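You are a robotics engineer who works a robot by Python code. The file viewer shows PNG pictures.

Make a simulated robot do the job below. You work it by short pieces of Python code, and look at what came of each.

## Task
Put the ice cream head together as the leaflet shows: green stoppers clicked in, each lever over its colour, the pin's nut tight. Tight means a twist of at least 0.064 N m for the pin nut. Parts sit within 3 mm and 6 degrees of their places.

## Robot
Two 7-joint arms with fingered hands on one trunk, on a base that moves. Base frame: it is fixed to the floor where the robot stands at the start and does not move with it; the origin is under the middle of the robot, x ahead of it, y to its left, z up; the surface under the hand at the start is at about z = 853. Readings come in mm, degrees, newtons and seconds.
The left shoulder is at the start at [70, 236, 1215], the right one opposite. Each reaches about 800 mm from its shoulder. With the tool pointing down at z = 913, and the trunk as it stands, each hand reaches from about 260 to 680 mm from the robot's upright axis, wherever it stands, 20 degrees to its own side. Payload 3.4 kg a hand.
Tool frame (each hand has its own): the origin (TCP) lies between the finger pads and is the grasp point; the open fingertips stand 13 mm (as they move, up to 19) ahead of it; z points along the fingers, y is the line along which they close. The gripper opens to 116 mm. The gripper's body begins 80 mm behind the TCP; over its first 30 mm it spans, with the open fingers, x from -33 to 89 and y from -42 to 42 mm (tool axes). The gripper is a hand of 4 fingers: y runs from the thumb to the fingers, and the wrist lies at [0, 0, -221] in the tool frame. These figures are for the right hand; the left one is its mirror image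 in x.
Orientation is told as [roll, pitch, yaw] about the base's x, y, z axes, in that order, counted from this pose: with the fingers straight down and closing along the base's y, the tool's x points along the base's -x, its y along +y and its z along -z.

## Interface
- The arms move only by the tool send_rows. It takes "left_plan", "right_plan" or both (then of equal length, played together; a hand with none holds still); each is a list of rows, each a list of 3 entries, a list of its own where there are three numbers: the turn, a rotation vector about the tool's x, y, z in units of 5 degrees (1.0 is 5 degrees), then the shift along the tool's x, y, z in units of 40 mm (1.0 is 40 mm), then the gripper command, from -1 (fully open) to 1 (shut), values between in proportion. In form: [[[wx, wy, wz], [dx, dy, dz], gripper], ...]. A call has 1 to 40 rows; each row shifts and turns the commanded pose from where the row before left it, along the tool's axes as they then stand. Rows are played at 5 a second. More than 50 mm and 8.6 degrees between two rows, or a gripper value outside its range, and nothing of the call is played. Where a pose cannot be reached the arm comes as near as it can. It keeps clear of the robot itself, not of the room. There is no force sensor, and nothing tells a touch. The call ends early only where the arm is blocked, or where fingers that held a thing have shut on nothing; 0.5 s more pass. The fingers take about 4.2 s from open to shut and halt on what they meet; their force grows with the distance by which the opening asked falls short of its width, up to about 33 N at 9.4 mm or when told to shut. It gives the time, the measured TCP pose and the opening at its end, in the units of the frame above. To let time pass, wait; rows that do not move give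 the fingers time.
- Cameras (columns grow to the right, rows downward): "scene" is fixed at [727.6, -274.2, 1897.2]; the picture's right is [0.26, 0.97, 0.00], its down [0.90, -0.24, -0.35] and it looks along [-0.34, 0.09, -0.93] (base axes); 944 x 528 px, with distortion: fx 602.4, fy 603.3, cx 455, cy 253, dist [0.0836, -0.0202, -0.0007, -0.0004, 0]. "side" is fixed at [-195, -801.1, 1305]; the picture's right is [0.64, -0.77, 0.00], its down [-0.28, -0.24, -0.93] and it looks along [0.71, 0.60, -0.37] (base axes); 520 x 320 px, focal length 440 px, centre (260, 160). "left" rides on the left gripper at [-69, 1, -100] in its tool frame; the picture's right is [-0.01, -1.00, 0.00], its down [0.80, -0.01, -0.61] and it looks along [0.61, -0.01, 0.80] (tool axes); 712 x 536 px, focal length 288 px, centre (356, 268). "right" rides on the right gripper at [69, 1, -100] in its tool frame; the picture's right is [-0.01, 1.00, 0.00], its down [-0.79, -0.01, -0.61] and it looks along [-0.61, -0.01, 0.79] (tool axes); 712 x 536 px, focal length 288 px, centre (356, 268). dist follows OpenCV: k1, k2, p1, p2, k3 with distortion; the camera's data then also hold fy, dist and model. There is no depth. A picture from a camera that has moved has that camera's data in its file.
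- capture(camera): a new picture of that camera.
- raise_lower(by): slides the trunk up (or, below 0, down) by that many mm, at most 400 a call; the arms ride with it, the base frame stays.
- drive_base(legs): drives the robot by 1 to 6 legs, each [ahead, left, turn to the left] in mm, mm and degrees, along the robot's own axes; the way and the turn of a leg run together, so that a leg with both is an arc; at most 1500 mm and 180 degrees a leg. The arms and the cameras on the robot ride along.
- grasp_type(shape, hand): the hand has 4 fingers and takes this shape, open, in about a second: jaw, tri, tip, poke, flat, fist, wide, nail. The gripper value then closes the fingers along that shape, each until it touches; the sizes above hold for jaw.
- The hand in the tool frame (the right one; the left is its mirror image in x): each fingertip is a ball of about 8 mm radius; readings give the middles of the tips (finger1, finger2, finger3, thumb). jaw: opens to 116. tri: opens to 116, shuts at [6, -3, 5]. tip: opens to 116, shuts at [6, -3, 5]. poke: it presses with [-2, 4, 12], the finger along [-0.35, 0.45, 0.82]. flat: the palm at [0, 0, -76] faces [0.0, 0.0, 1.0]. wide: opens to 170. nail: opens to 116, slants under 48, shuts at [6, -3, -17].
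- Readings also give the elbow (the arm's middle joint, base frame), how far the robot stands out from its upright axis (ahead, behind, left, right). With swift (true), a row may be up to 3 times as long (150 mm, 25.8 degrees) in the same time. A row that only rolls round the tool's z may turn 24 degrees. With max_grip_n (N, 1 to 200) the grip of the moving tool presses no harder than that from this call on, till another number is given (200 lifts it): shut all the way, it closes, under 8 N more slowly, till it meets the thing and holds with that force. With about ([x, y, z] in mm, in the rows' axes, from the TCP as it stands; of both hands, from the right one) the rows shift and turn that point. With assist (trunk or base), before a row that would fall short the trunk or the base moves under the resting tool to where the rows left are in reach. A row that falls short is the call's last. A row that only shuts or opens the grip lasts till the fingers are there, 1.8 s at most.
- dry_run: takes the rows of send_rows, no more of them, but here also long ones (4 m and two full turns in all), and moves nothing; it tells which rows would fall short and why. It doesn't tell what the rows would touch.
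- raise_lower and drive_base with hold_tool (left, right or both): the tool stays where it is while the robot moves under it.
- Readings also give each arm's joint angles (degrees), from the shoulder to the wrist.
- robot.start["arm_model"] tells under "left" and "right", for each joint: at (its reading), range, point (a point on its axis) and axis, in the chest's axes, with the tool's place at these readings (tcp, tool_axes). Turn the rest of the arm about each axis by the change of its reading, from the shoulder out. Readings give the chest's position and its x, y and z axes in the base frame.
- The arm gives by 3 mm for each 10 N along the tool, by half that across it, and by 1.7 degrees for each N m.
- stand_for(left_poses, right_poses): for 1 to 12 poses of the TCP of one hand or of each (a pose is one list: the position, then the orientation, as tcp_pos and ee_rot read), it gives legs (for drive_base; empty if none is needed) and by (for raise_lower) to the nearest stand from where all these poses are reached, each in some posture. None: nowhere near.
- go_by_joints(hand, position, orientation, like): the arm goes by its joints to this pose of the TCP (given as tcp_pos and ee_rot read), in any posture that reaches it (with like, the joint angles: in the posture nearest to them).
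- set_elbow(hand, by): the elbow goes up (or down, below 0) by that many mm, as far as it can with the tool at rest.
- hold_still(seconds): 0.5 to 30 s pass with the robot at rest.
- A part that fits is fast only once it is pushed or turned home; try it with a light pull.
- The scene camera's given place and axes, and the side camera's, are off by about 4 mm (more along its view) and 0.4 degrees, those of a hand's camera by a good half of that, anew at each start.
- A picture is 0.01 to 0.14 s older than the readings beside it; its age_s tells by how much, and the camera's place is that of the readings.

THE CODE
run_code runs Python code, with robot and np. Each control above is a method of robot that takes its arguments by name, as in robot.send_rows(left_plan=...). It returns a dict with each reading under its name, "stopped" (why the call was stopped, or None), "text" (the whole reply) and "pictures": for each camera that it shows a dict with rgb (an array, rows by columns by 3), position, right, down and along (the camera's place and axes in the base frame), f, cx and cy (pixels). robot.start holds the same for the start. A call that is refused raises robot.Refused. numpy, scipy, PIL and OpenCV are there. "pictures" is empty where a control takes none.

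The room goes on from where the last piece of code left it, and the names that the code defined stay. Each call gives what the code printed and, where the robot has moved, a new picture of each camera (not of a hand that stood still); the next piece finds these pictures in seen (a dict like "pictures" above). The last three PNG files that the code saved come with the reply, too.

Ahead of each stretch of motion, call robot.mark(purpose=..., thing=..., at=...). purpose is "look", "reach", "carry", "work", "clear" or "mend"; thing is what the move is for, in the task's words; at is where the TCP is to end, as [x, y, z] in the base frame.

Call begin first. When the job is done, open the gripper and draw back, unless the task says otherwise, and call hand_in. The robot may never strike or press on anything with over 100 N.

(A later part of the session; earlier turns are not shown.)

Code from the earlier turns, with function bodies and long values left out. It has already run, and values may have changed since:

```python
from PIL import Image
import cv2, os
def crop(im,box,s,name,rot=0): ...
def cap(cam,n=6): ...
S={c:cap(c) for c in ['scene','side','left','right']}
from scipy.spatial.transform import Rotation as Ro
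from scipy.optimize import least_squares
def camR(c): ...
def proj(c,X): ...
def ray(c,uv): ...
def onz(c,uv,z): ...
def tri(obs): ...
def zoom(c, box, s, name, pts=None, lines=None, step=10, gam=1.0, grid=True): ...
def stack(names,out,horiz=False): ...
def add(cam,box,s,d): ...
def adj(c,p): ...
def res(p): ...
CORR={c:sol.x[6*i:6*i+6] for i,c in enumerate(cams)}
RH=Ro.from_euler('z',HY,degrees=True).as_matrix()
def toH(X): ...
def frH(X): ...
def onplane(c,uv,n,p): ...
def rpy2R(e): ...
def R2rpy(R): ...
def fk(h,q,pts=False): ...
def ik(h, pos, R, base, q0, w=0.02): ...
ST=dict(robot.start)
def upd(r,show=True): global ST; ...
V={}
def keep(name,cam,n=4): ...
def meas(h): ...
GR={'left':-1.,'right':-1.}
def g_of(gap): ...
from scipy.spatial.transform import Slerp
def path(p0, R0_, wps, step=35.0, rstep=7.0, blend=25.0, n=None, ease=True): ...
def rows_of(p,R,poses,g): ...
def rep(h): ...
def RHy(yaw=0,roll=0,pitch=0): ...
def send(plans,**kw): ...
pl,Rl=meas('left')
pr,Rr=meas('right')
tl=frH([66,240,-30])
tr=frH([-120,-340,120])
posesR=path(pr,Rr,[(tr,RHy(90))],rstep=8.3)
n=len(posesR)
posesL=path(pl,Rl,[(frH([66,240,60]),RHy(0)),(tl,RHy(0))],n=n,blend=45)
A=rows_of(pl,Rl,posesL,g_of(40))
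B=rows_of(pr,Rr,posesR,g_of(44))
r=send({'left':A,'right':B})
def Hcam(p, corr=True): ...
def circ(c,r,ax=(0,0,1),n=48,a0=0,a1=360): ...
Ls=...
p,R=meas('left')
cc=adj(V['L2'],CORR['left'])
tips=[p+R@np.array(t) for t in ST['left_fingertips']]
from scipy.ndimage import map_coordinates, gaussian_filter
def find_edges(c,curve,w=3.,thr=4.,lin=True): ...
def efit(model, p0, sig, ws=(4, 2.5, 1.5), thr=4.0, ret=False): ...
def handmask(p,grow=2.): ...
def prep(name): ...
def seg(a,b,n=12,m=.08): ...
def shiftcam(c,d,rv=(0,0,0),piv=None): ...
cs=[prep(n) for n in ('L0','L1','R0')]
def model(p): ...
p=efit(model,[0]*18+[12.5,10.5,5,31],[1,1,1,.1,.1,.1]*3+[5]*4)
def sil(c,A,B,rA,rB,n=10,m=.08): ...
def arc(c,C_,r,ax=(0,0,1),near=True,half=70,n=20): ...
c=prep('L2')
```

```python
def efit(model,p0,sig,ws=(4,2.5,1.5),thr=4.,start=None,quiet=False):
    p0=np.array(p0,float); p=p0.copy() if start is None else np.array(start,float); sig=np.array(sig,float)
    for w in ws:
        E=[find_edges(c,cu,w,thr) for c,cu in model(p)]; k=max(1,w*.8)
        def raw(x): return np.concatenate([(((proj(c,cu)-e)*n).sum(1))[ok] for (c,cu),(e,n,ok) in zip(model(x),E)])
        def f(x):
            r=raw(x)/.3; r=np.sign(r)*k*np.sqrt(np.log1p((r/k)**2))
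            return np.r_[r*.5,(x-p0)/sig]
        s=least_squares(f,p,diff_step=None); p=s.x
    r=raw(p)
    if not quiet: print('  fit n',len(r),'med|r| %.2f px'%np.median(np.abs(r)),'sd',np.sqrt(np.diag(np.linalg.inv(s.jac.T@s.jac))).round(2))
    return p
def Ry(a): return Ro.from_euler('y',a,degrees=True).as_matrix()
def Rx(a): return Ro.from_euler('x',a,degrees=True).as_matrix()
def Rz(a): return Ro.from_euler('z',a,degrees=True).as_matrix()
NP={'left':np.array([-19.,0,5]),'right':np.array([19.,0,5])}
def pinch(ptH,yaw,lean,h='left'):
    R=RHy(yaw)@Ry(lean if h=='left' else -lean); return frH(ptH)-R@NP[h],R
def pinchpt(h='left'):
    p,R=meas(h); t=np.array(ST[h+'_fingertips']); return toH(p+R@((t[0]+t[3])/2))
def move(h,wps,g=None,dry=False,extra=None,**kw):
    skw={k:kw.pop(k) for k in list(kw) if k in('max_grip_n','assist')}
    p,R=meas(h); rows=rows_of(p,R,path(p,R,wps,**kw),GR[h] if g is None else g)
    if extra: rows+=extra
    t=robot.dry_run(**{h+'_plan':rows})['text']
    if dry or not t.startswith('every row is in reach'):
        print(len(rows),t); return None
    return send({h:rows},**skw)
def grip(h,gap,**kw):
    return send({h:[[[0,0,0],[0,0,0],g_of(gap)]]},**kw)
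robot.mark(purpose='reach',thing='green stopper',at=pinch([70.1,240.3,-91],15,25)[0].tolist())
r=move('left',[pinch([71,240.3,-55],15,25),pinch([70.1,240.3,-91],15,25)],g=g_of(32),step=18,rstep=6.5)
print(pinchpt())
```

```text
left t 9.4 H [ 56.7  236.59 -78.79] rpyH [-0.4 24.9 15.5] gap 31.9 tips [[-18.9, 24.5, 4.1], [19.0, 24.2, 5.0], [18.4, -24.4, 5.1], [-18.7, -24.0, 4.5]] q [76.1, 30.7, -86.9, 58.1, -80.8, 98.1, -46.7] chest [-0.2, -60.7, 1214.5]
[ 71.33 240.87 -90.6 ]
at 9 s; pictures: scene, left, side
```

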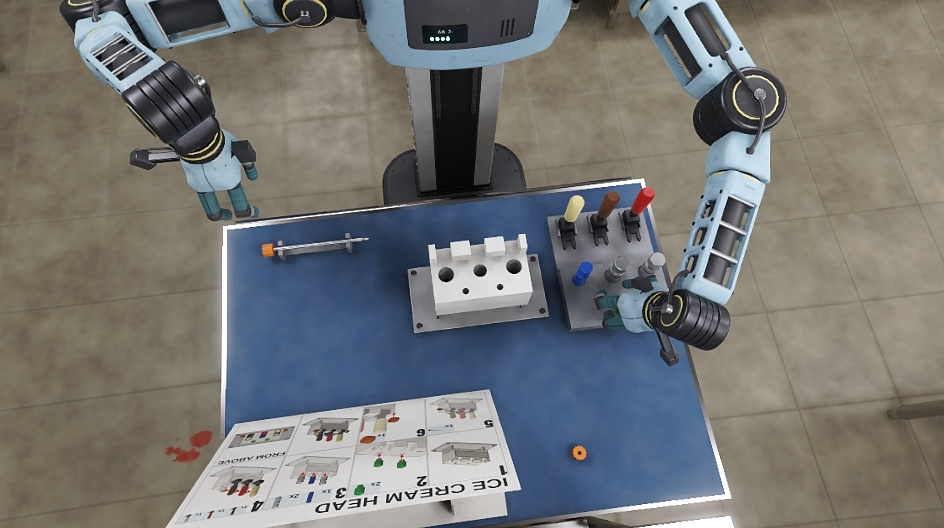

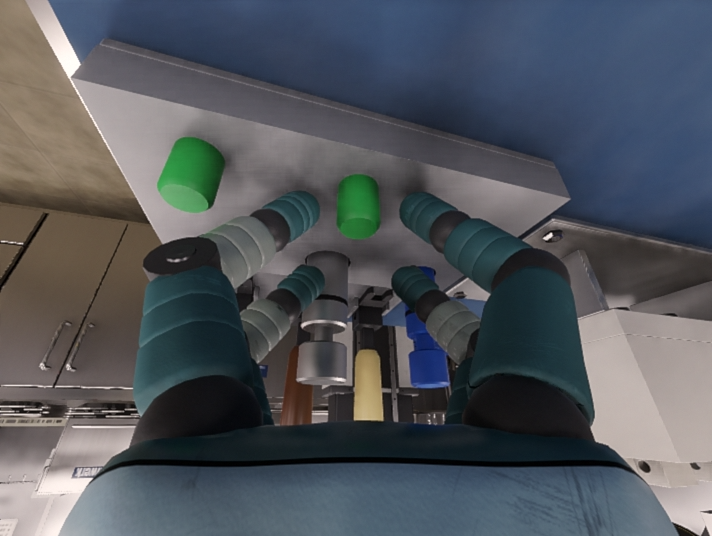

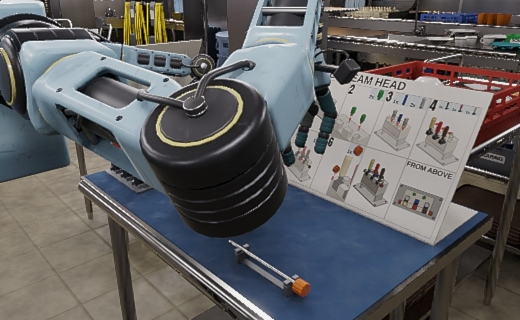

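```python
keep('L3','left'); c=prep('L3')
def show(c,curves,box,s,name,**kw): zoom(c,box,s,name,lines=curves,grid=False,**kw)
def traymodel(c):
    z=-102.4
    return [seg([90,150,z],[90,330,z],30),seg([90,330,z],[-15,330,z],20),seg([90,150,z],[-15,150,z],20),seg([90,150,-124.4],[90,330,-124.4],30),seg([90,330,z],[90,330,-124],8),seg([90,150,z],[90,150,-124],8)]
p=efit(lambda p:[(shiftcam(c,p[:3],p[3:]),cu) for cu in traymodel(c)],[0]*6,[1,1,1,.15,.15,.15]); print(p)
c1=shiftcam(c,p[:3],p[3:])
def stopm(c,B,ax=(0,0,1),r=9.,h=20.,rt=7.5,rb=9.):
    B=np.array(B,float); ax=np.array(ax,float); ax/=np.linalg.norm(ax)
    return sil(c,B+2*ax,B+16*ax,r,r)+[arc(c,B,rb,ax,half=60),arc(c,B+h*ax,rt,ax,near=False,half=55)]
m=lambda p:[(c1,cu) for cu in stopm(c1,[p[0],p[1],-102.4],r=p[4],h=p[5],rt=p[6],rb=p[4])+stopm(c1,[p[2],p[3],-102.4],r=p[4],h=p[5],rt=p[6],rb=p[4])]
q=efit(m,[70,240,70,300,9,20,7.5],[2]*7); print(q)
show(c1,[cu for _,cu in m(q)],(145,125,450,255),5,'a.png',gam=.7)
show(c1,traymodel(c),(50,20,600,300),2.7,'b.png',gam=.7)
zoom(c1,(270,240,470,425),7,'c.png',gam=.6)
```

```text
fit n 93 med|r| 0.12 px sd [0.16 0.41 0.17 0.1  0.09 0.07]
[ 0.49 -0.23  0.75 -0.08 -0.08  0.06]
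  fit n 117 med|r| 0.10 px sd [0.09 0.06 0.08 0.05 0.04 0.33 0.43]
[ 69.94 239.72  69.94 299.6    8.4   20.16   6.63]
at 9 s; pictures: a.png, b.png, c.png
```

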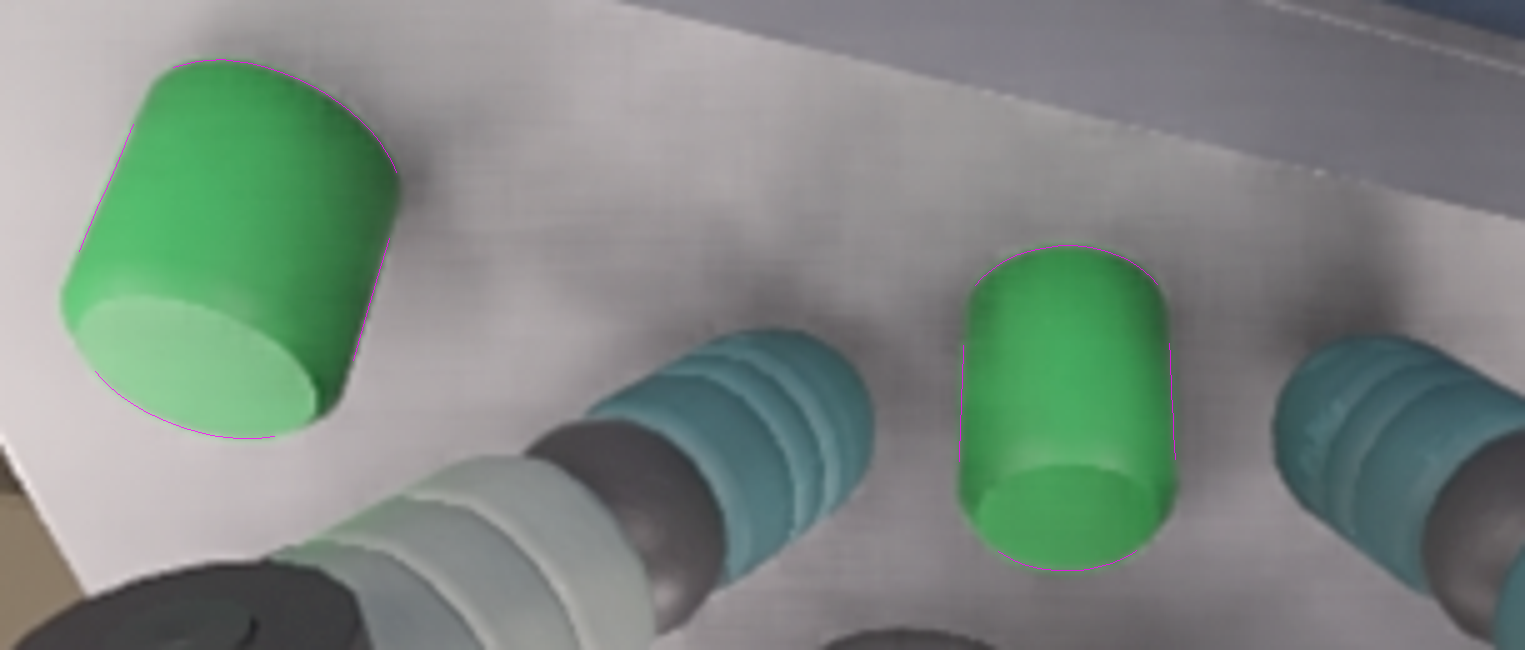

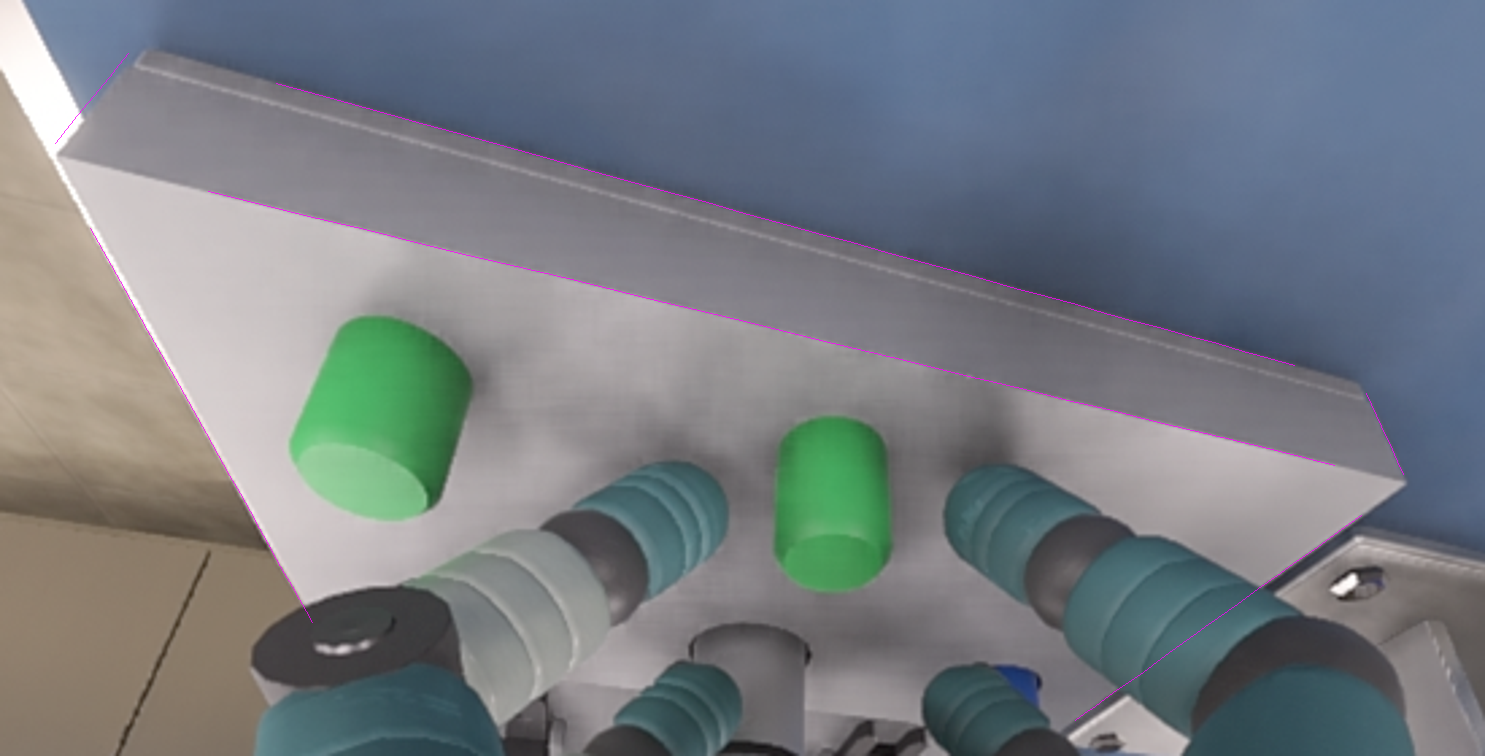

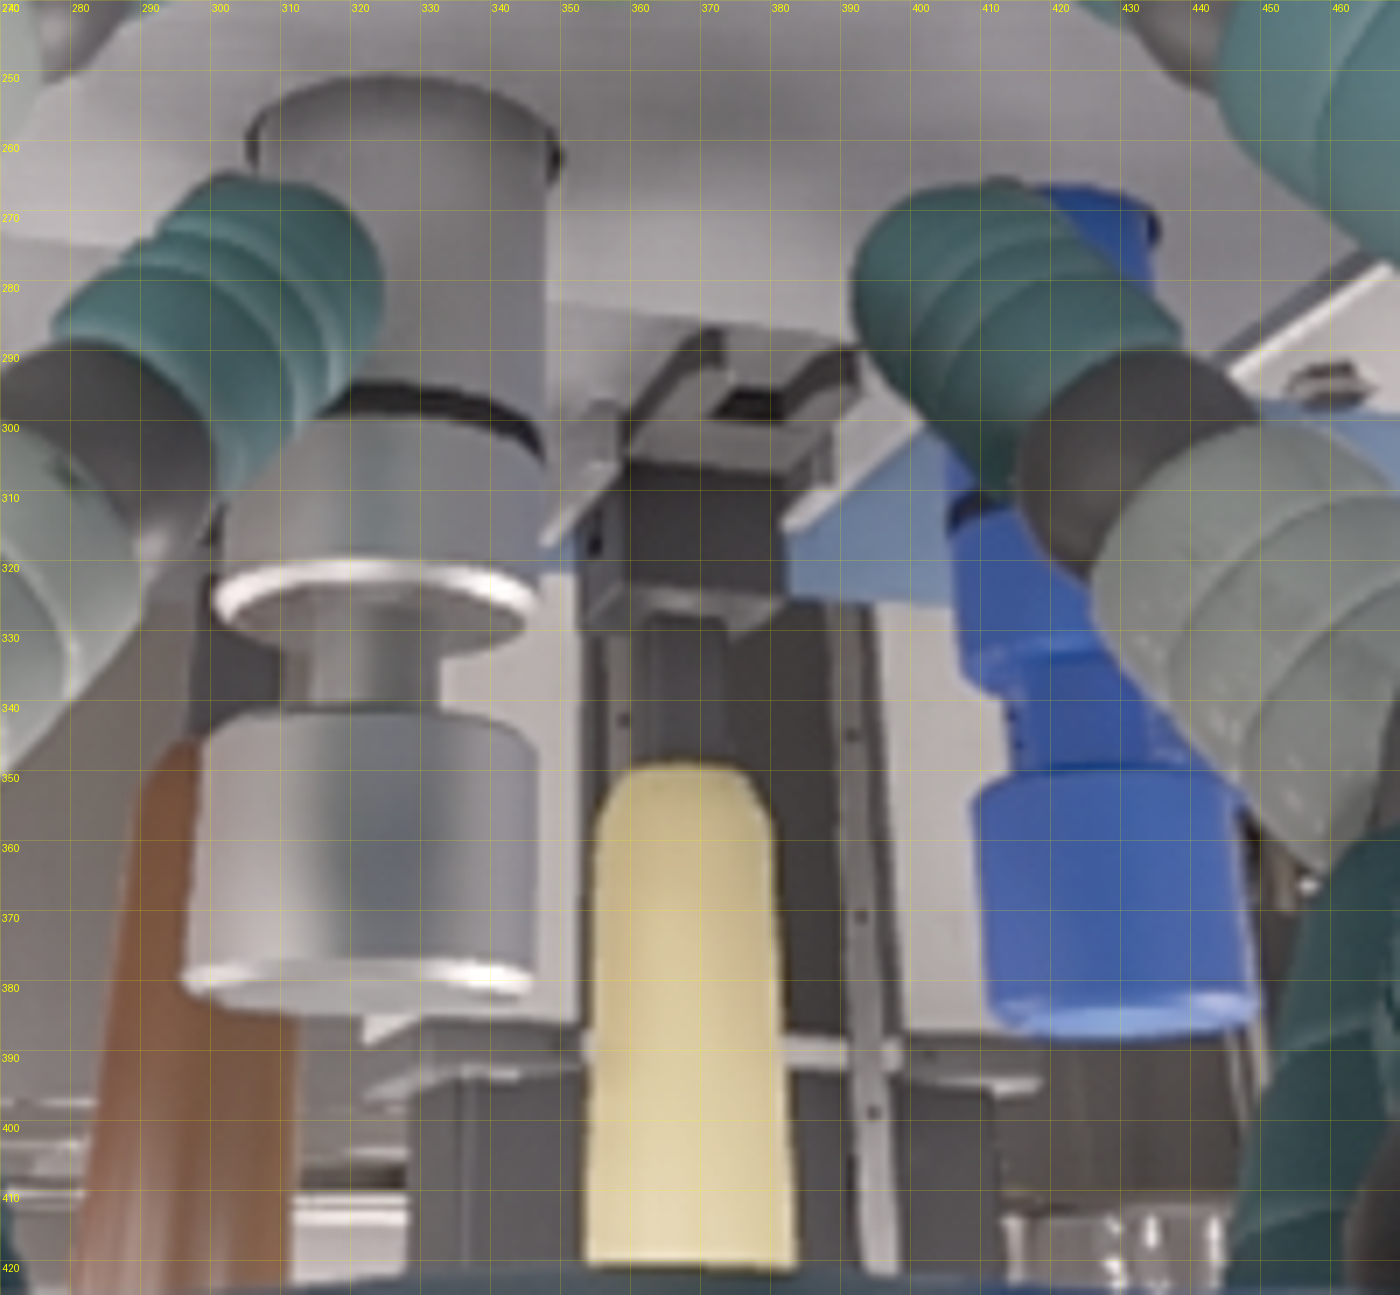

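```python
def Tcam(name):
    p=V[name]; h=p['cam']; st=p['st']; T=np.array(st[h+'_tcp_pos']); R=rpy2R(st[h+'_ee_rot']); c=adj(p,CORR[h])
    c['position']=(c['position']-T)@R
    for k in ('right','down','along'): c[k]=c[k]@R
    return c
for n in ('L0','L1','L2','L3'): 
    t=Tcam(n); print(t['position'],t['along'],t['right'])
def ballarc(c,t,r=8.):
    t=np.array(t,float); sg=np.sign(t[1]); a=abs(t[1]); kn=np.array([t[0],sg*np.interp(a,[8,28,66],[42,53,62]),np.interp(a,[8,28,66],[-30,-37,-43])])
    w=t-c['position']; D=np.linalg.norm(w); w/=D; e1=t-kn; e1-=w*(e1@w); e1/=np.linalg.norm(e1); e2=np.cross(w,e1)
    th=np.radians(np.linspace(-75,75,20)); return t-w*r*r/D+r*np.sqrt(1-(r/D)**2)*(np.outer(np.cos(th),e1)+np.outer(np.sin(th),e2))
for n in ('L1','L2','L3'):
    t=Tcam(n); tips=np.array(V[n]['st']['left_fingertips'])
    def m(p): return [(t,ballarc(t,[np.sign(tips[i,0])*19,p[2*i],p[2*i+1]],p[8])) for i in range(4)]
    q=efit(m,list(tips[:,1:].ravel())+[8],[2]*9,quiet=True); print(n,q,V[n]['st']['left_finger_gap'],q[0]-q[6]-2*q[8],q[2]-q[4]-2*q[8])
```

```text
[ -69.08    0.29 -100.61] [ 0.61 -0.01  0.8 ] [-0.01 -1.    0.  ]
[ -69.55    0.12 -101.51] [ 0.61 -0.01  0.8 ] [-0.01 -1.    0.  ]
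[ -70.77    1.51 -100.11] [ 0.61 -0.01  0.8 ] [-0.01 -1.    0.  ]
[-68.45   0.99 -98.16] [ 0.61 -0.    0.8 ] [-0.01 -1.    0.01]
L1 [ 62.53   1.2   63.77   3.53 -67.65   4.12 -66.18   1.86   7.62] 115.8 113.46190540893001 116.16966496933831
L2 [ 27.58   5.16  27.7    6.56 -27.98   6.94 -28.06   5.16   7.8 ] 39.4 40.036930659895575 40.069719666594935
L3 [ 22.23   2.77  22.78   5.92 -23.4    6.32 -23.04   3.09   7.43] 31.9 30.41363936470176 31.309978112113157
at 9 s; pictures: none, as the robot has not moved
```

```python
rc=robot.capture(camera='left'); print(rc.keys())
T,R=meas('left')
for nm,p in (('move',r['pictures'].get('left')),('seen',seen['left']),('cap',rc['pictures']['left'])):
    if p: print(nm,p['position'],(np.array(p['position'])-T)@R,(camR(p)@R).round(4).tolist())
for h in('left','right'):
    p=robot.start['pictures'][h]; T0=np.array(robot.start[h+'_tcp_pos']); R_=rpy2R(robot.start[h+'_ee_rot']); print((np.array(p['position'])-T0)@R_,(camR(p)@R_).round(4).tolist())
a=r['pictures'].get('left')
if a:
    g0=cv2.cvtColor(a['rgb'],cv2.COLOR_RGB2GRAY).astype(np.float32); g1=cv2.cvtColor(V['L3']['rgb'],cv2.COLOR_RGB2GRAY).astype(np.float32)
    pts=np.float32([[360,177],[190,140],[72,78],[569,198]]).reshape(-1,1,2)
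    print(cv2.calcOpticalFlowPyrLK(g0.astype(np.uint8),g1.astype(np.uint8),pts,None)[0]-pts)
```

```text
dict_keys(['stopped', 'text', 'taken', 'pictures'])
seen [625.9  92.6 959.3] [-67.3    0.41 -98.16] [[-0.0067, -1.0, 0.0023], [0.7953, -0.0068, -0.6062], [0.6061, -0.0023, 0.7954]]
cap [625.9  92.6 959.3] [-67.3    0.41 -98.16] [[-0.0067, -1.0, 0.0023], [0.7953, -0.0068, -0.6062], [0.6061, -0.0023, 0.7954]]
[ -67.92   -0.3  -100.62] [[-0.0096, -1.0, -0.0008], [0.7956, -0.0071, -0.6059], [0.6059, -0.0065, 0.7956]]
[ 69.57   1.7  -98.58] [[-0.0077, 1.0, -0.0015], [-0.7946, -0.007, -0.6071], [-0.6071, -0.0035, 0.7946]]
at 9 s; pictures: none, as the robot has not moved
```

```python
def meanT(ns):
    ts=[Tcam(n) for n in ns]; R=Ro.from_matrix([camR(t) for t in ts]).mean().as_matrix()
    return np.mean([t['position'] for t in ts],0),R
TC={'left':meanT(['L0','L1','L2','L3']),'right':meanT(['R0','R1','R2'])}
def tcam(name):
    p=V[name]; c=dict(p); c['position']=TC[p['cam']][0].copy(); c['right'],c['down'],c['along']=TC[p['cam']][1]; return c
for h,ns in (('left',['L1','L2','L3']),('right',['R1','R2'])):
    ts=[tcam(n) for n in ns]
    for t in ts: t['_f']=gaussian_filter(t['rgb'].astype(float),(.5,.5,0))
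    def m(p):
        o=[]
        for t in ts:
            g=t['st'][h+'_finger_gap']; t2=shiftcam(t,p[:3])
            o+=[(t2,ballarc(t2,[x,s*(g/2+8),5],p[3])) for x in(-19,19) for s in(-1,1)]
        return o
    q=efit(m,[0,0,0,8],[3,3,3,.3]); print(h,TC[h][0],q)
    TC[h]=(TC[h][0]+q[:3],TC[h][1])
def tool_of(c):
    # tool pose in the head frame from a (fitted) head-frame camera
    t,Rc=TC[c['cam']]; R=camR(c).T@Rc; return c['position']-R@t,R
T,R=tool_of(c1); print(T+R@NP['left'],R2rpy(R))
```

```text
fit n 232 med|r| 0.50 px sd [0.07 0.04 0.16 0.05]
left [ -69.46    0.73 -100.1 ] [-1.3   0.86 -1.12  7.65]
  fit n 148 med|r| 0.38 px sd [0.07 0.04 0.19 0.07]
right [  69.91   -0.93 -100.5 ] [ 0.98  1.94 -0.87  7.71]
[ 68.76 239.06 -92.52] [-0.45 24.81 15.33]
at 9 s; pictures: none, as the robot has not moved
```

```python
TC['left']=(np.array([-70.3,1.6,-100.6]),TC['left'][1]); TC['right']=(np.array([70.4,1.0,-100.7]),TC['right'][1])
r=grip('left',0)
def look(name,cam='left'):
    keep(name,cam); return prep(name)
c=look('L4'); zoom(c,(250,130,470,330),6,'a.png',gam=.7,grid=False)
```

```text
left t 11.6 H [ 56.9  236.62 -79.09] rpyH [-0.4 24.9 15.5] gap 10.0 tips [[-19.1, 14.0, 3.4], [19.6, 4.3, 3.1], [19.5, -5.7, 3.3], [-19.5, -12.8, 2.7]] q [76.0, 30.7, -86.9, 58.1, -80.9, 98.1, -46.8] chest [-0.1, -60.7, 1214.5]
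at 12 s; pictures: scene, left, side, a.png
```

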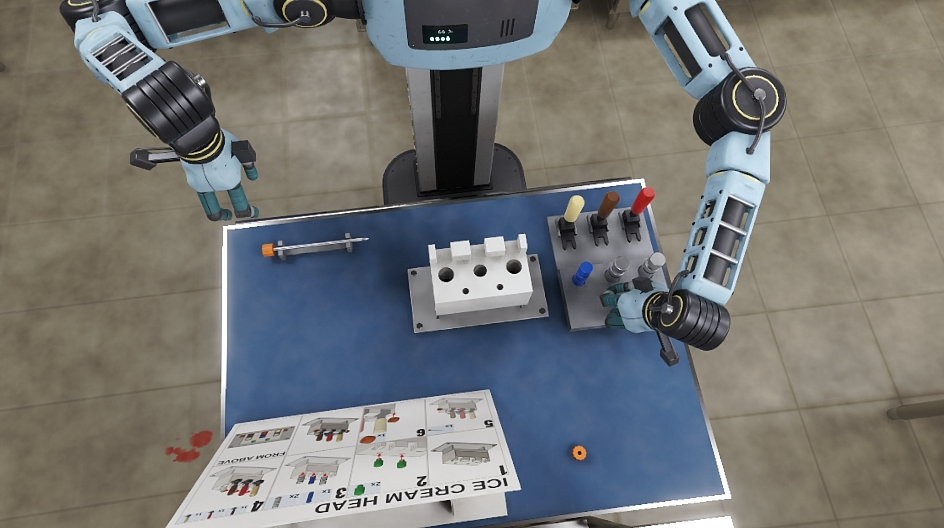

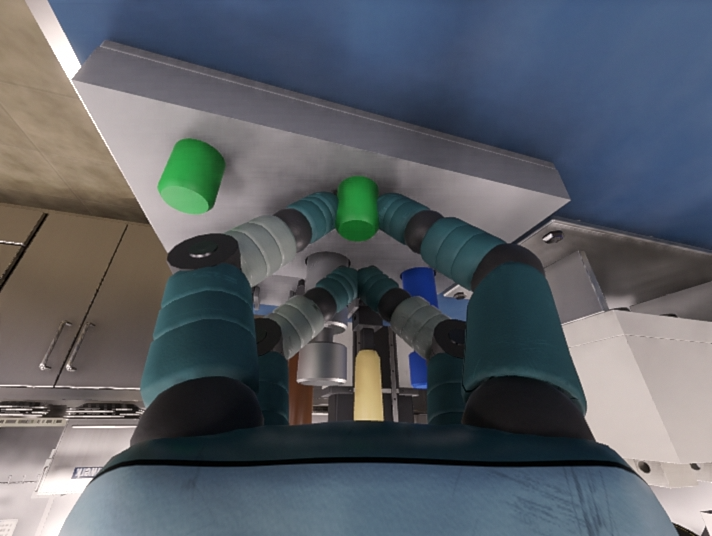

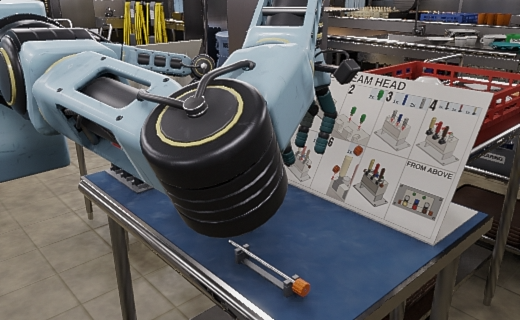

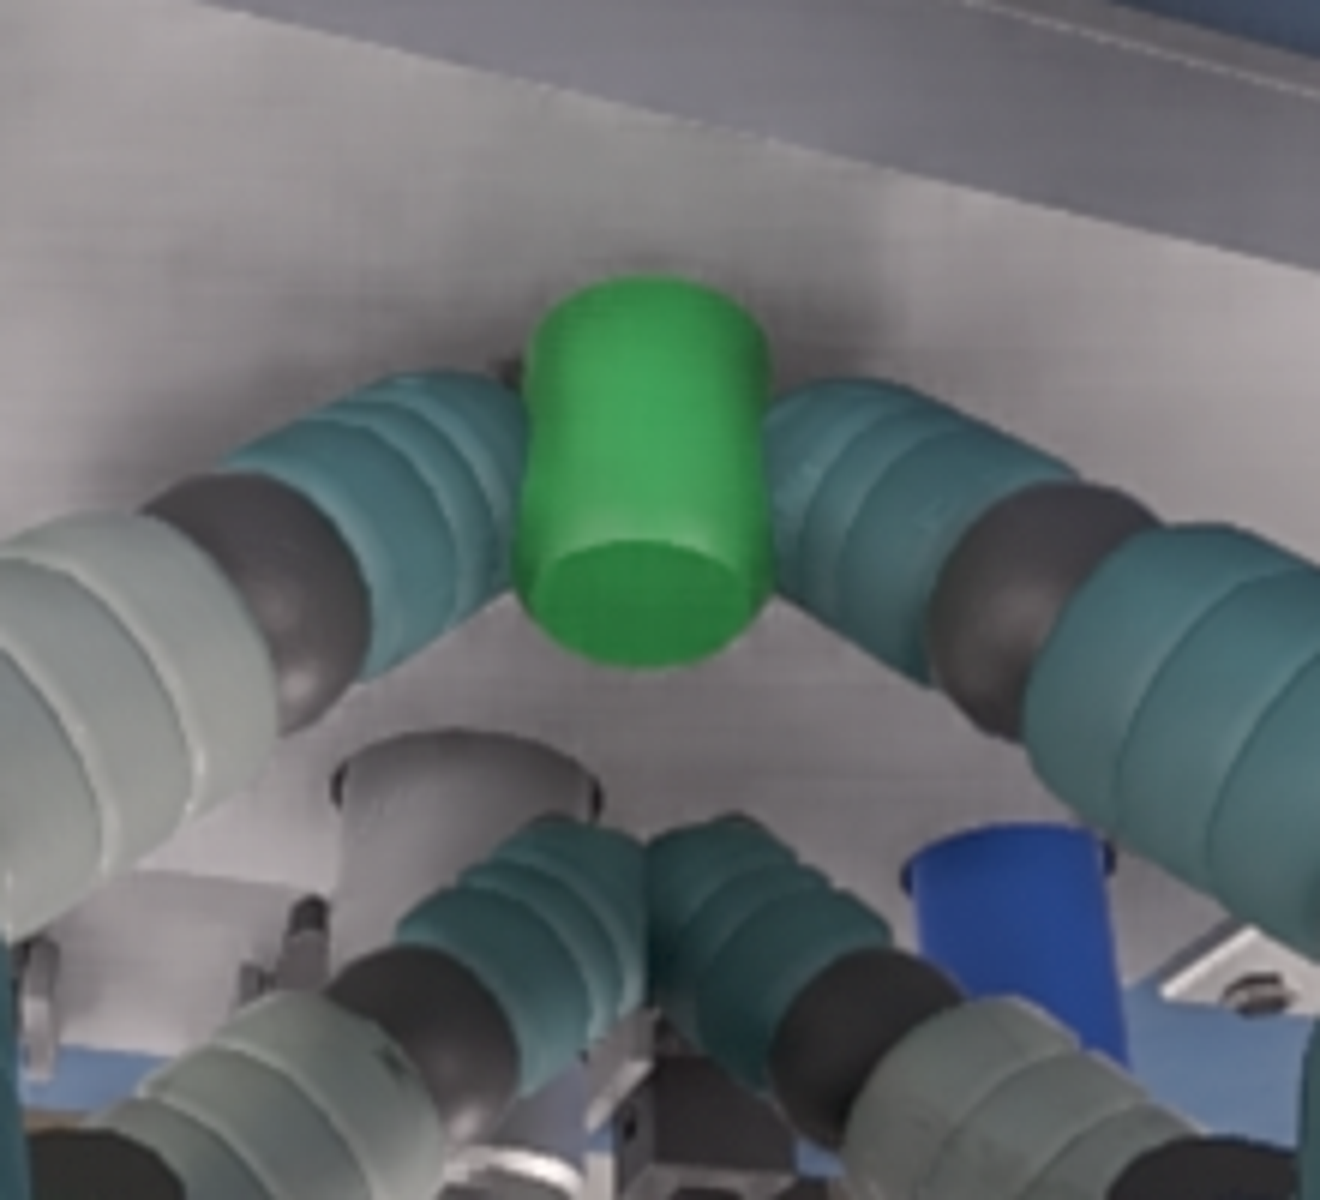

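```python
def fitcam(c,mod,sig=(1,1,1,.12,.12,.12),ws=(4,2.5,1.5),thr=4.):
    cur=mod(c); p=efit(lambda p:[(shiftcam(c,p[:3],p[3:]),cu) for cu in cur],[0]*6,sig,ws=ws,thr=thr); print('  cam shift',p)
    return shiftcam(c,p[:3],p[3:])
def axis(a,b): 
    v=np.array([np.tan(np.radians(a)),np.tan(np.radians(b)),1.]); return v/np.linalg.norm(v)
def stopm(c,B,ax,r=8.42,h=20.,rt=6.8):
    B=np.array(B,float)
    return sil(c,B+.5*ax,B+5.5*ax,r,r,6)+sil(c,B+16*ax,B+18*ax,r,r,3)+[arc(c,B,r,ax,half=75),circ(B+h*ax,rt,ax,30)]
def fitstop(c,B,ab=(0,0),sig=(2,2,2,3,3)):
    c=dict(c); c['mask']=None
    m=lambda p:[(c,cu) for cu in stopm(c,p[:3],axis(*p[3:]))]
    q=efit(m,list(B)+list(ab),sig); print('  stopper',q); return q,[cu for _,cu in m(q)]
c1=fitcam(c,traymodel); q,cu=fitstop(c1,[70,239.7,-102.4],sig=(2,2,.3,3,3))
T,R=tool_of(c1); OBJ=((q[:3]-T)@R,axis(*q[3:])@R); print(OBJ)
p0=pinchpt()
robot.mark(purpose='carry',thing='green stopper',at=pinch([31,-27.5,11],45,25)[0].tolist())
pm,Rm=meas('left')
r=move('left',[(pm+[0,0,40],Rm),pinch([66,200,45],22,25),pinch([36,10,60],45,25),pinch([31,-27.5,36],45,25)],step=30,blend=20)
c=look('L5')
```

```text
fit n 94 med|r| 0.13 px sd [0.15 0.35 0.16 0.09 0.08 0.06]
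  cam shift [ 0.64 -0.26  0.6  -0.04 -0.07  0.03]
  fit n 67 med|r| 0.28 px sd [0.25 0.12 0.23 0.48 0.45]
  stopper [  69.79  239.79 -102.08   -0.22    1.5 ]
(array([-23.19,   0.5 ,  13.61]), array([ 0.42,  0.02, -0.91]))
left t 15.8 H [ 17.09 -38.63  46.81] rpyH [ 0.2 24.6 44.6] gap 10.3 tips [[-19.1, 14.0, 3.4], [19.3, 4.9, 2.9], [19.2, -3.6, 3.0], [-18.0, -12.6, 3.1]] q [87.8, 7.3, -84.1, 65.6, -70.3, 88.6, 13.4] chest [-1.4, -61.2, 1214.0]
at 16 s; pictures: scene, left, side
```

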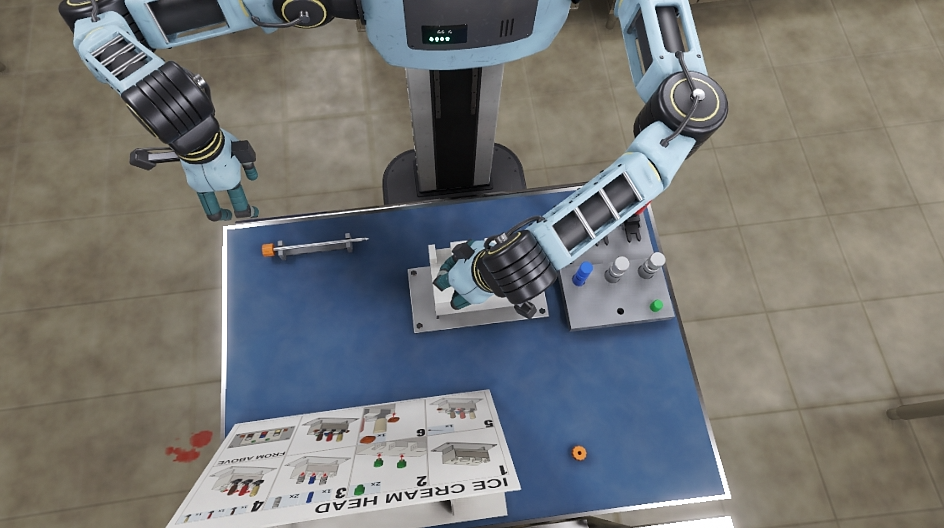

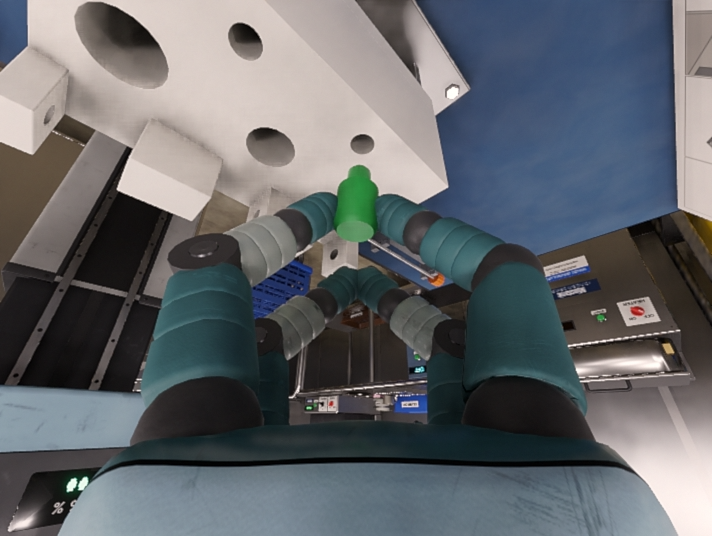

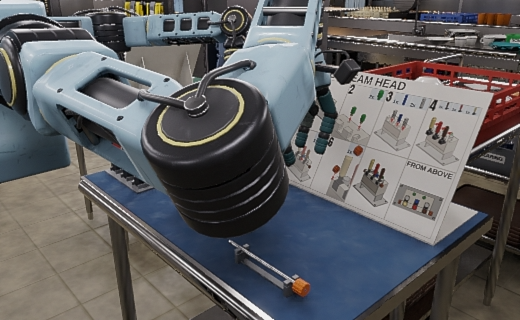

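```python
LUGS=[(-78,-67.5),(-42.5,-12.5),(12.5,42.5),(67.5,78)]
BOXES=[(np.array([-45,-78,-70.]),np.array([45,78,0.]))]+[(np.array([-45,a,0.]),np.array([-21,b,24.])) for a,b in LUGS]
OCC=[]   # occluding cylinders (A,B,r) in the head frame
def visible(c,X,occ=()):
    o=c['position']; d=X-o; ok=np.ones(len(X),bool)
    for lo,hi in BOXES:
        t1=(lo+.3-o)/d; t2=(hi-.3-o)/d; tn=np.minimum(t1,t2).max(1); tf=np.maximum(t1,t2).min(1)
        ok&=~((tn<tf)&(tn<1)&(tf>0))
    if len(OCC)+len(occ):
        q=proj(c,X)
        for A,B,r in list(OCC)+list(occ):
            A=np.array(A,float);B=np.array(B,float)
            if min((A-o)@c['along'],(B-o)@c['along'])<15: continue
            hull=cv2.convexHull(proj(c,np.r_[circ(A,r,B-A,16),circ(B,r,B-A,16)]).astype(np.float32))
            ok&=np.array([cv2.pointPolygonTest(hull,(float(a),float(b)),True)<-3 for a,b in q])
    return ok&(d@c['along']>15)
def split(cu,ok):
    out=[];i=0
    while i<len(cu):
        j=i
        while j<len(cu) and ok[j]: j+=1
        if j-i>=3: out.append(cu[i:j])
        i=j+1
    return out
def headmodel(c,occ=()):
    cu=[circ([0,v,0],12.37) for v in(-55,55)]+[circ([0,0,0],10.37)]+[circ([31,v,0],5.04,n=24) for v in(-27.5,27.5)]
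    cu+=[seg([45,-78,0],[45,78,0],30,.02),seg([-21,-78,0],[45,-78,0],14),seg([-21,78,0],[45,78,0],14)]
    for a,b in LUGS:
        cu+=[seg([-45,a,24],[-45,b,24],6,.15),seg([-21,a,24],[-21,b,24],6,.15),seg([-45,a,24],[-21,a,24],6,.15),seg([-45,b,24],[-21,b,24],6,.15)]
    cu+=[seg([u,v,0],[u,v,-60],10) for u in(-45,45) for v in(-78,78)]
    out=[]
    for x in cu: out+=split(x,visible(c,x,occ))
    return out
def objH(c,obj=None):
    T,R=tool_of(c); o=OBJ if obj is None else obj; return T+R@o[0],R@o[1]
def ab_of(ax): return np.degrees(np.arctan2(ax[:2],ax[2]))
B,ax=objH(c)
c1=fitcam(c,lambda c:headmodel(c,[(B-14*ax,B+20*ax,9)]),ws=(6,3,1.5))
B,ax=objH(c1); print('pred',B,ab_of(ax))
q,cu=fitstop(c1,B,ab_of(ax),sig=(.5,.5,.5,3,3))
show(c1,headmodel(c1),(0,0,480,270),3,'a.png')
show(c1,cu+[circ(q[:3]-axis(*q[3:])*L,4.5,axis(*q[3:])) for L in(12,)],(320,125,400,250),10,'b.png',gam=.7)
```

```text
fit n 218 med|r| 0.37 px sd [0.15 0.21 0.17 0.07 0.08 0.05]
  cam shift [-0.46  0.34  0.46  0.05 -0.12  0.09]
pred [ 27.4  -28.59  24.55] [-0.66  0.64]
  fit n 64 med|r| 0.21 px sd [0.2  0.19 0.27 0.43 0.49]
  stopper [ 27.56 -28.39  25.18  -1.22   2.  ]
at 16 s; pictures: a.png, b.png
```

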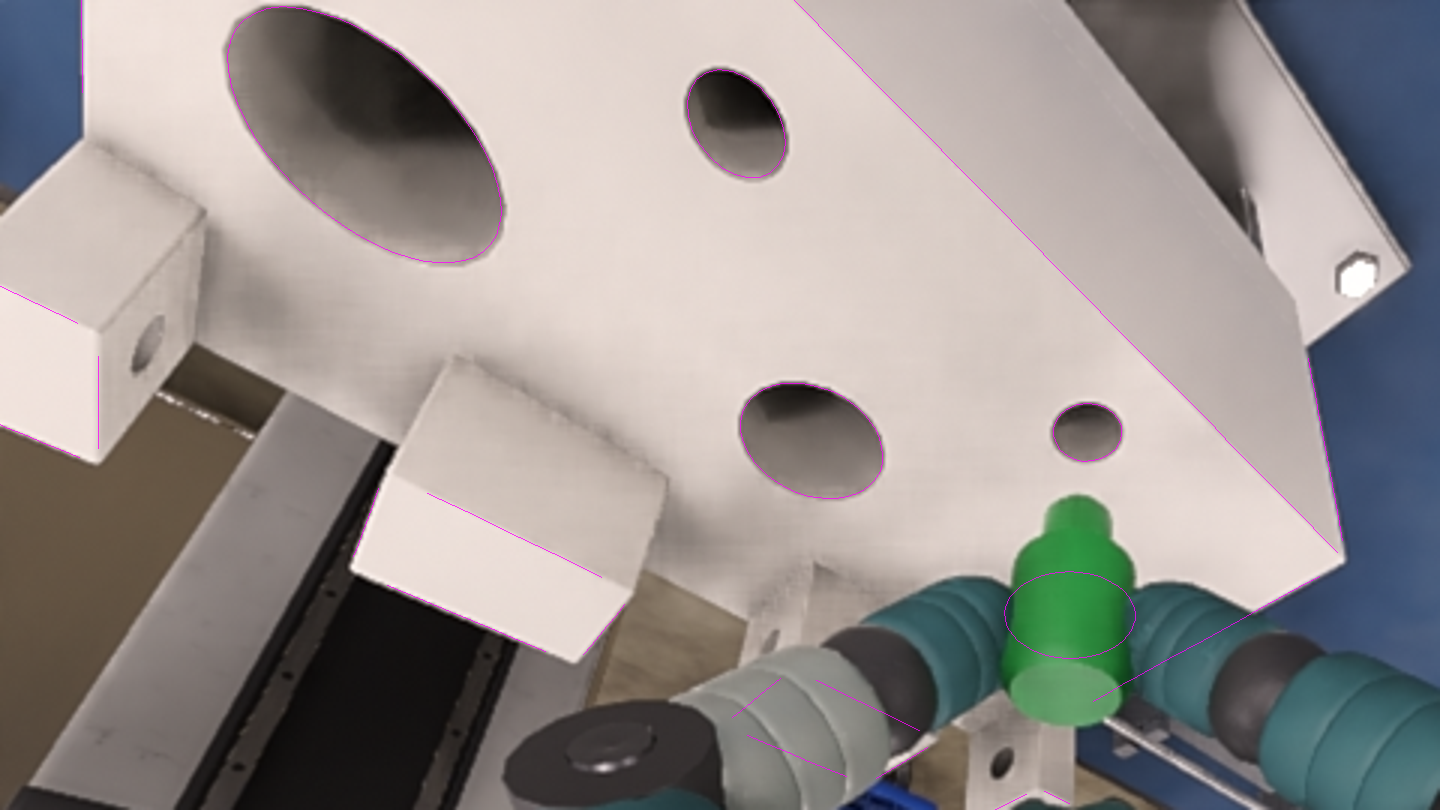

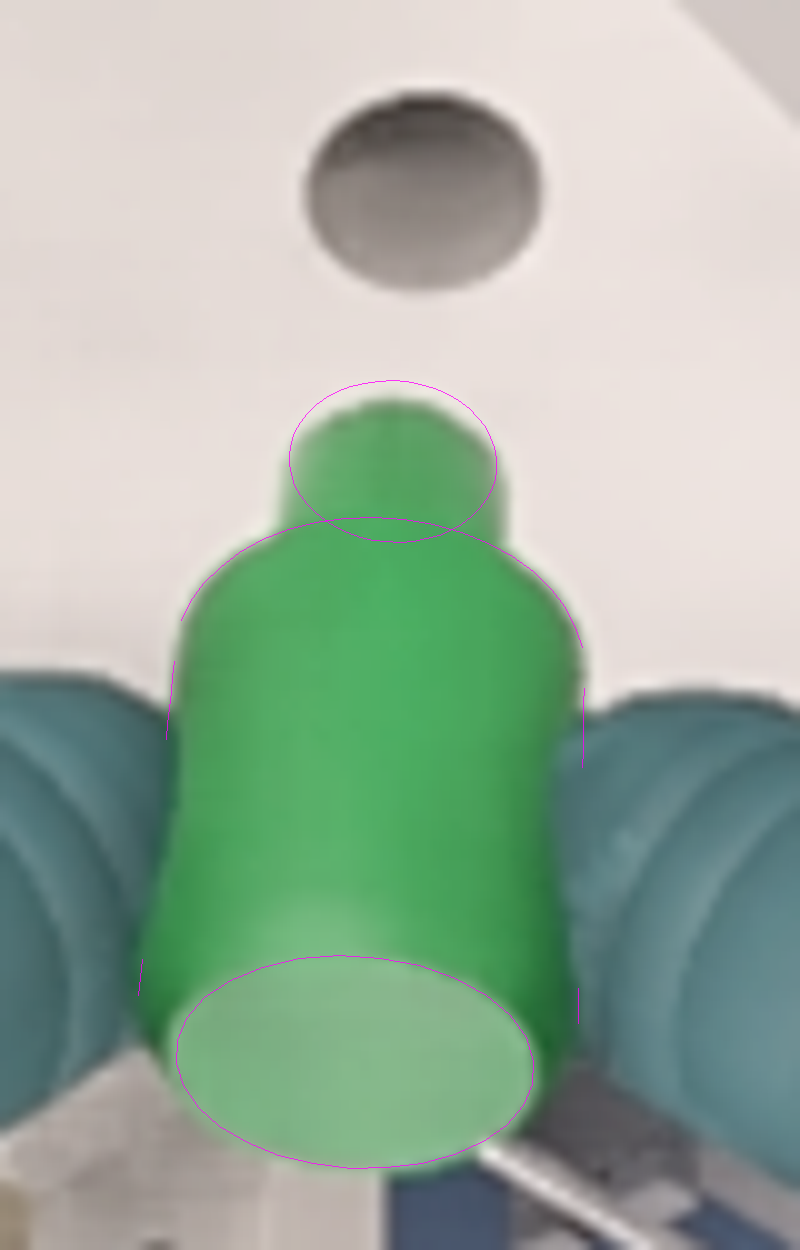

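```python
HD=dict(rb=12.37,rm=10.37,rs=5.04,us=31.,ub=45.,uf=-45.,w=78.,ul=-21.,hl=24.,sw=12.5)
def headcurves(D):
    cu=[circ([0,v,0],D['rb']) for v in(-55,55)]+[circ([0,0,0],D['rm'])]+[circ([D['us'],v,0],D['rs'],n=24) for v in(-27.5,27.5)]
    w,ub,uf,ul,hl,sw=[D[k] for k in('w','ub','uf','ul','hl','sw')]
    cu+=[seg([ub,-w,0],[ub,w,0],30,.02),seg([ul,-w,0],[ub,-w,0],14),seg([ul,w,0],[ub,w,0],14)]
    for a,b in [(-w,-55-sw),(-55+sw,-sw),(sw,55-sw),(55+sw,w)]:
        cu+=[seg([uf,a,hl],[uf,b,hl],6,.15),seg([ul,a,hl],[ul,b,hl],6,.15),seg([uf,a,hl],[ul,a,hl],6,.15),seg([uf,b,hl],[ul,b,hl],6,.15)]
    cu+=[seg([uf,v-sw,0],[uf,v+sw,0],8,.1) for v in(-55,0,55)]
    cu+=[seg([u,v,0],[u,v,-60],10) for u in(uf,ub) for v in(-w,w)]
    return cu
def headmodel(c,occ=(),D=None,oks=None):
    out=[]
    for i,x in enumerate(headcurves(D or HD)): out+=split(x,visible(c,x,occ) if oks is None else oks[i])
    return out
cs=[prep('L0'),prep('L1'),prep('L5')]; occs=[[],[],[(B-14*ax,B+20*ax,9)]]
oks=[[visible(c,x,o) for x in headcurves(HD)] for c,o in zip(cs,occs)]
ks=list(HD)
def m(p):
    D=dict(zip(ks,p[18:])); o=[]
    for i,c in enumerate(cs):
        c2=shiftcam(c,p[6*i:6*i+3],p[6*i+3:6*i+6]); o+=[(c2,x) for x in headmodel(c2,D=D,oks=oks[i])]
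    return o
p=efit(m,[0]*18+[HD[k] for k in ks],[1,1,1,.25,.25,.25]*3+[1]*len(ks),ws=(3,2,1.5)); print(p[:18].reshape(3,6),dict(zip(ks,p[18:].round(2))))
```

```text
fit n 857 med|r| 0.14 px sd [0.62 0.37 0.72 0.08 0.11 0.06 0.56 0.44 0.56 0.09 0.11 0.05 0.19 0.21 0.2  0.07 0.1  0.05 0.04 0.04 0.04 0.07 0.07 0.12 0.09 0.12 0.09 0.04]
[[ 0.32  0.17 -0.27 -0.02 -0.01 -0.02]
 [ 0.86 -0.16 -0.28 -0.06 -0.05 -0.06]
 [-0.39  0.52  0.36  0.02 -0.12  0.14]] {'rb': np.float64(12.54), 'rm': np.float64(10.58), 'rs': np.float64(5.22), 'us': np.float64(31.01), 'ub': np.float64(45.09), 'uf': np.float64(-45.12), 'w': np.float64(78.05), 'ul': np.float64(-20.81), 'hl': np.float64(23.88), 'sw': np.float64(12.47)}
at 16 s; pictures: none, as the robot has not moved
```

```python
HD.update(rb=12.55,rm=10.55,rs=5.22,ul=-20.9,hl=23.95)
def rot_between(a,b):
    a=np.array(a,float);b=np.array(b,float); v=np.cross(a,b); s=np.linalg.norm(v)
    return np.eye(3) if s<1e-9 else Ro.from_rotvec(v/s*np.arctan2(s,a@b)).as_matrix()
def vmove(c,wps,g=None,extra=None,**kw):
    # wps: tool poses in the head frame; the start is the tool pose that the fitted camera gives
    h=c['cam']; skw={k:kw.pop(k) for k in list(kw) if k in('max_grip_n','assist')}
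    T,R=tool_of(c); rows=rows_of(T,R,path(T,R,wps,**kw),GR[h] if g is None else g)
    if extra: rows+=extra
    t=robot.dry_run(**{h+'_plan':rows})['text']
    if not t.startswith('every row is in reach'): print(t); return None
    return send({h:rows},**skw)
def carry_pose(c,B,B1,dR=np.eye(3)):
    T,R=tool_of(c); return np.array(B1,float)+dR@(T-B),dR@R
def stop_state(name):
    c=look(name); B,ax=objH(c)
    c1=fitcam(c,lambda c:headmodel(c,[(B-12*ax,B+20*ax,8.5)]),ws=(6,3,1.5))
    B,ax=objH(c1); print('  pred',B,ab_of(ax))
    q,cu=fitstop(c1,B,ab_of(ax),sig=(.5,.5,.5,3,3))
    show(c1,cu+headmodel(c1),(290,110,430,260),8,'b.png',gam=.8)
    return c1,q[:3],axis(*q[3:])
c1,B,ax=stop_state('L5')
r=vmove(c1,[carry_pose(c1,B,[31,-27.5,14.5],rot_between(ax,[0,0,1]))],step=6)
c1,B,ax=stop_state('L6')
```

```text
fit n 238 med|r| 0.16 px sd [0.12 0.17 0.15 0.06 0.07 0.04]
  cam shift [-0.39  0.42  0.34  0.03 -0.11  0.09]
  pred [ 27.46 -28.54  24.46] [-0.65  0.66]
  fit n 64 med|r| 0.22 px sd [0.2  0.2  0.27 0.43 0.49]
  stopper [ 27.62 -28.34  25.1   -1.21   2.02]
left t 16.9 H [ 19.98 -39.15  36.51] rpyH [ 2.8 24.2 45.6] gap 10.3 tips [[-19.1, 14.0, 3.4], [19.3, 4.9, 2.9], [19.2, -3.6, 3.0], [-18.0, -12.6, 3.1]] q [87.4, 4.6, -85.1, 60.8, -70.4, 90.3, 11.9] chest [-1.5, -61.3, 1214.0]
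  fit n 210 med|r| 0.16 px sd [0.11 0.17 0.16 0.06 0.07 0.05]
  cam shift [-0.63 -0.25  0.39  0.01 -0.1  -0.03]
  pred [ 30.97 -28.12  14.66] [ 0.57 -1.23]
  fit n 62 med|r| 0.20 px sd [0.2  0.19 0.26 0.43 0.49]
  stopper [ 31.16 -27.95  15.3   -0.05   0.25]
at 17 s; pictures: scene, left, side, b.png
```

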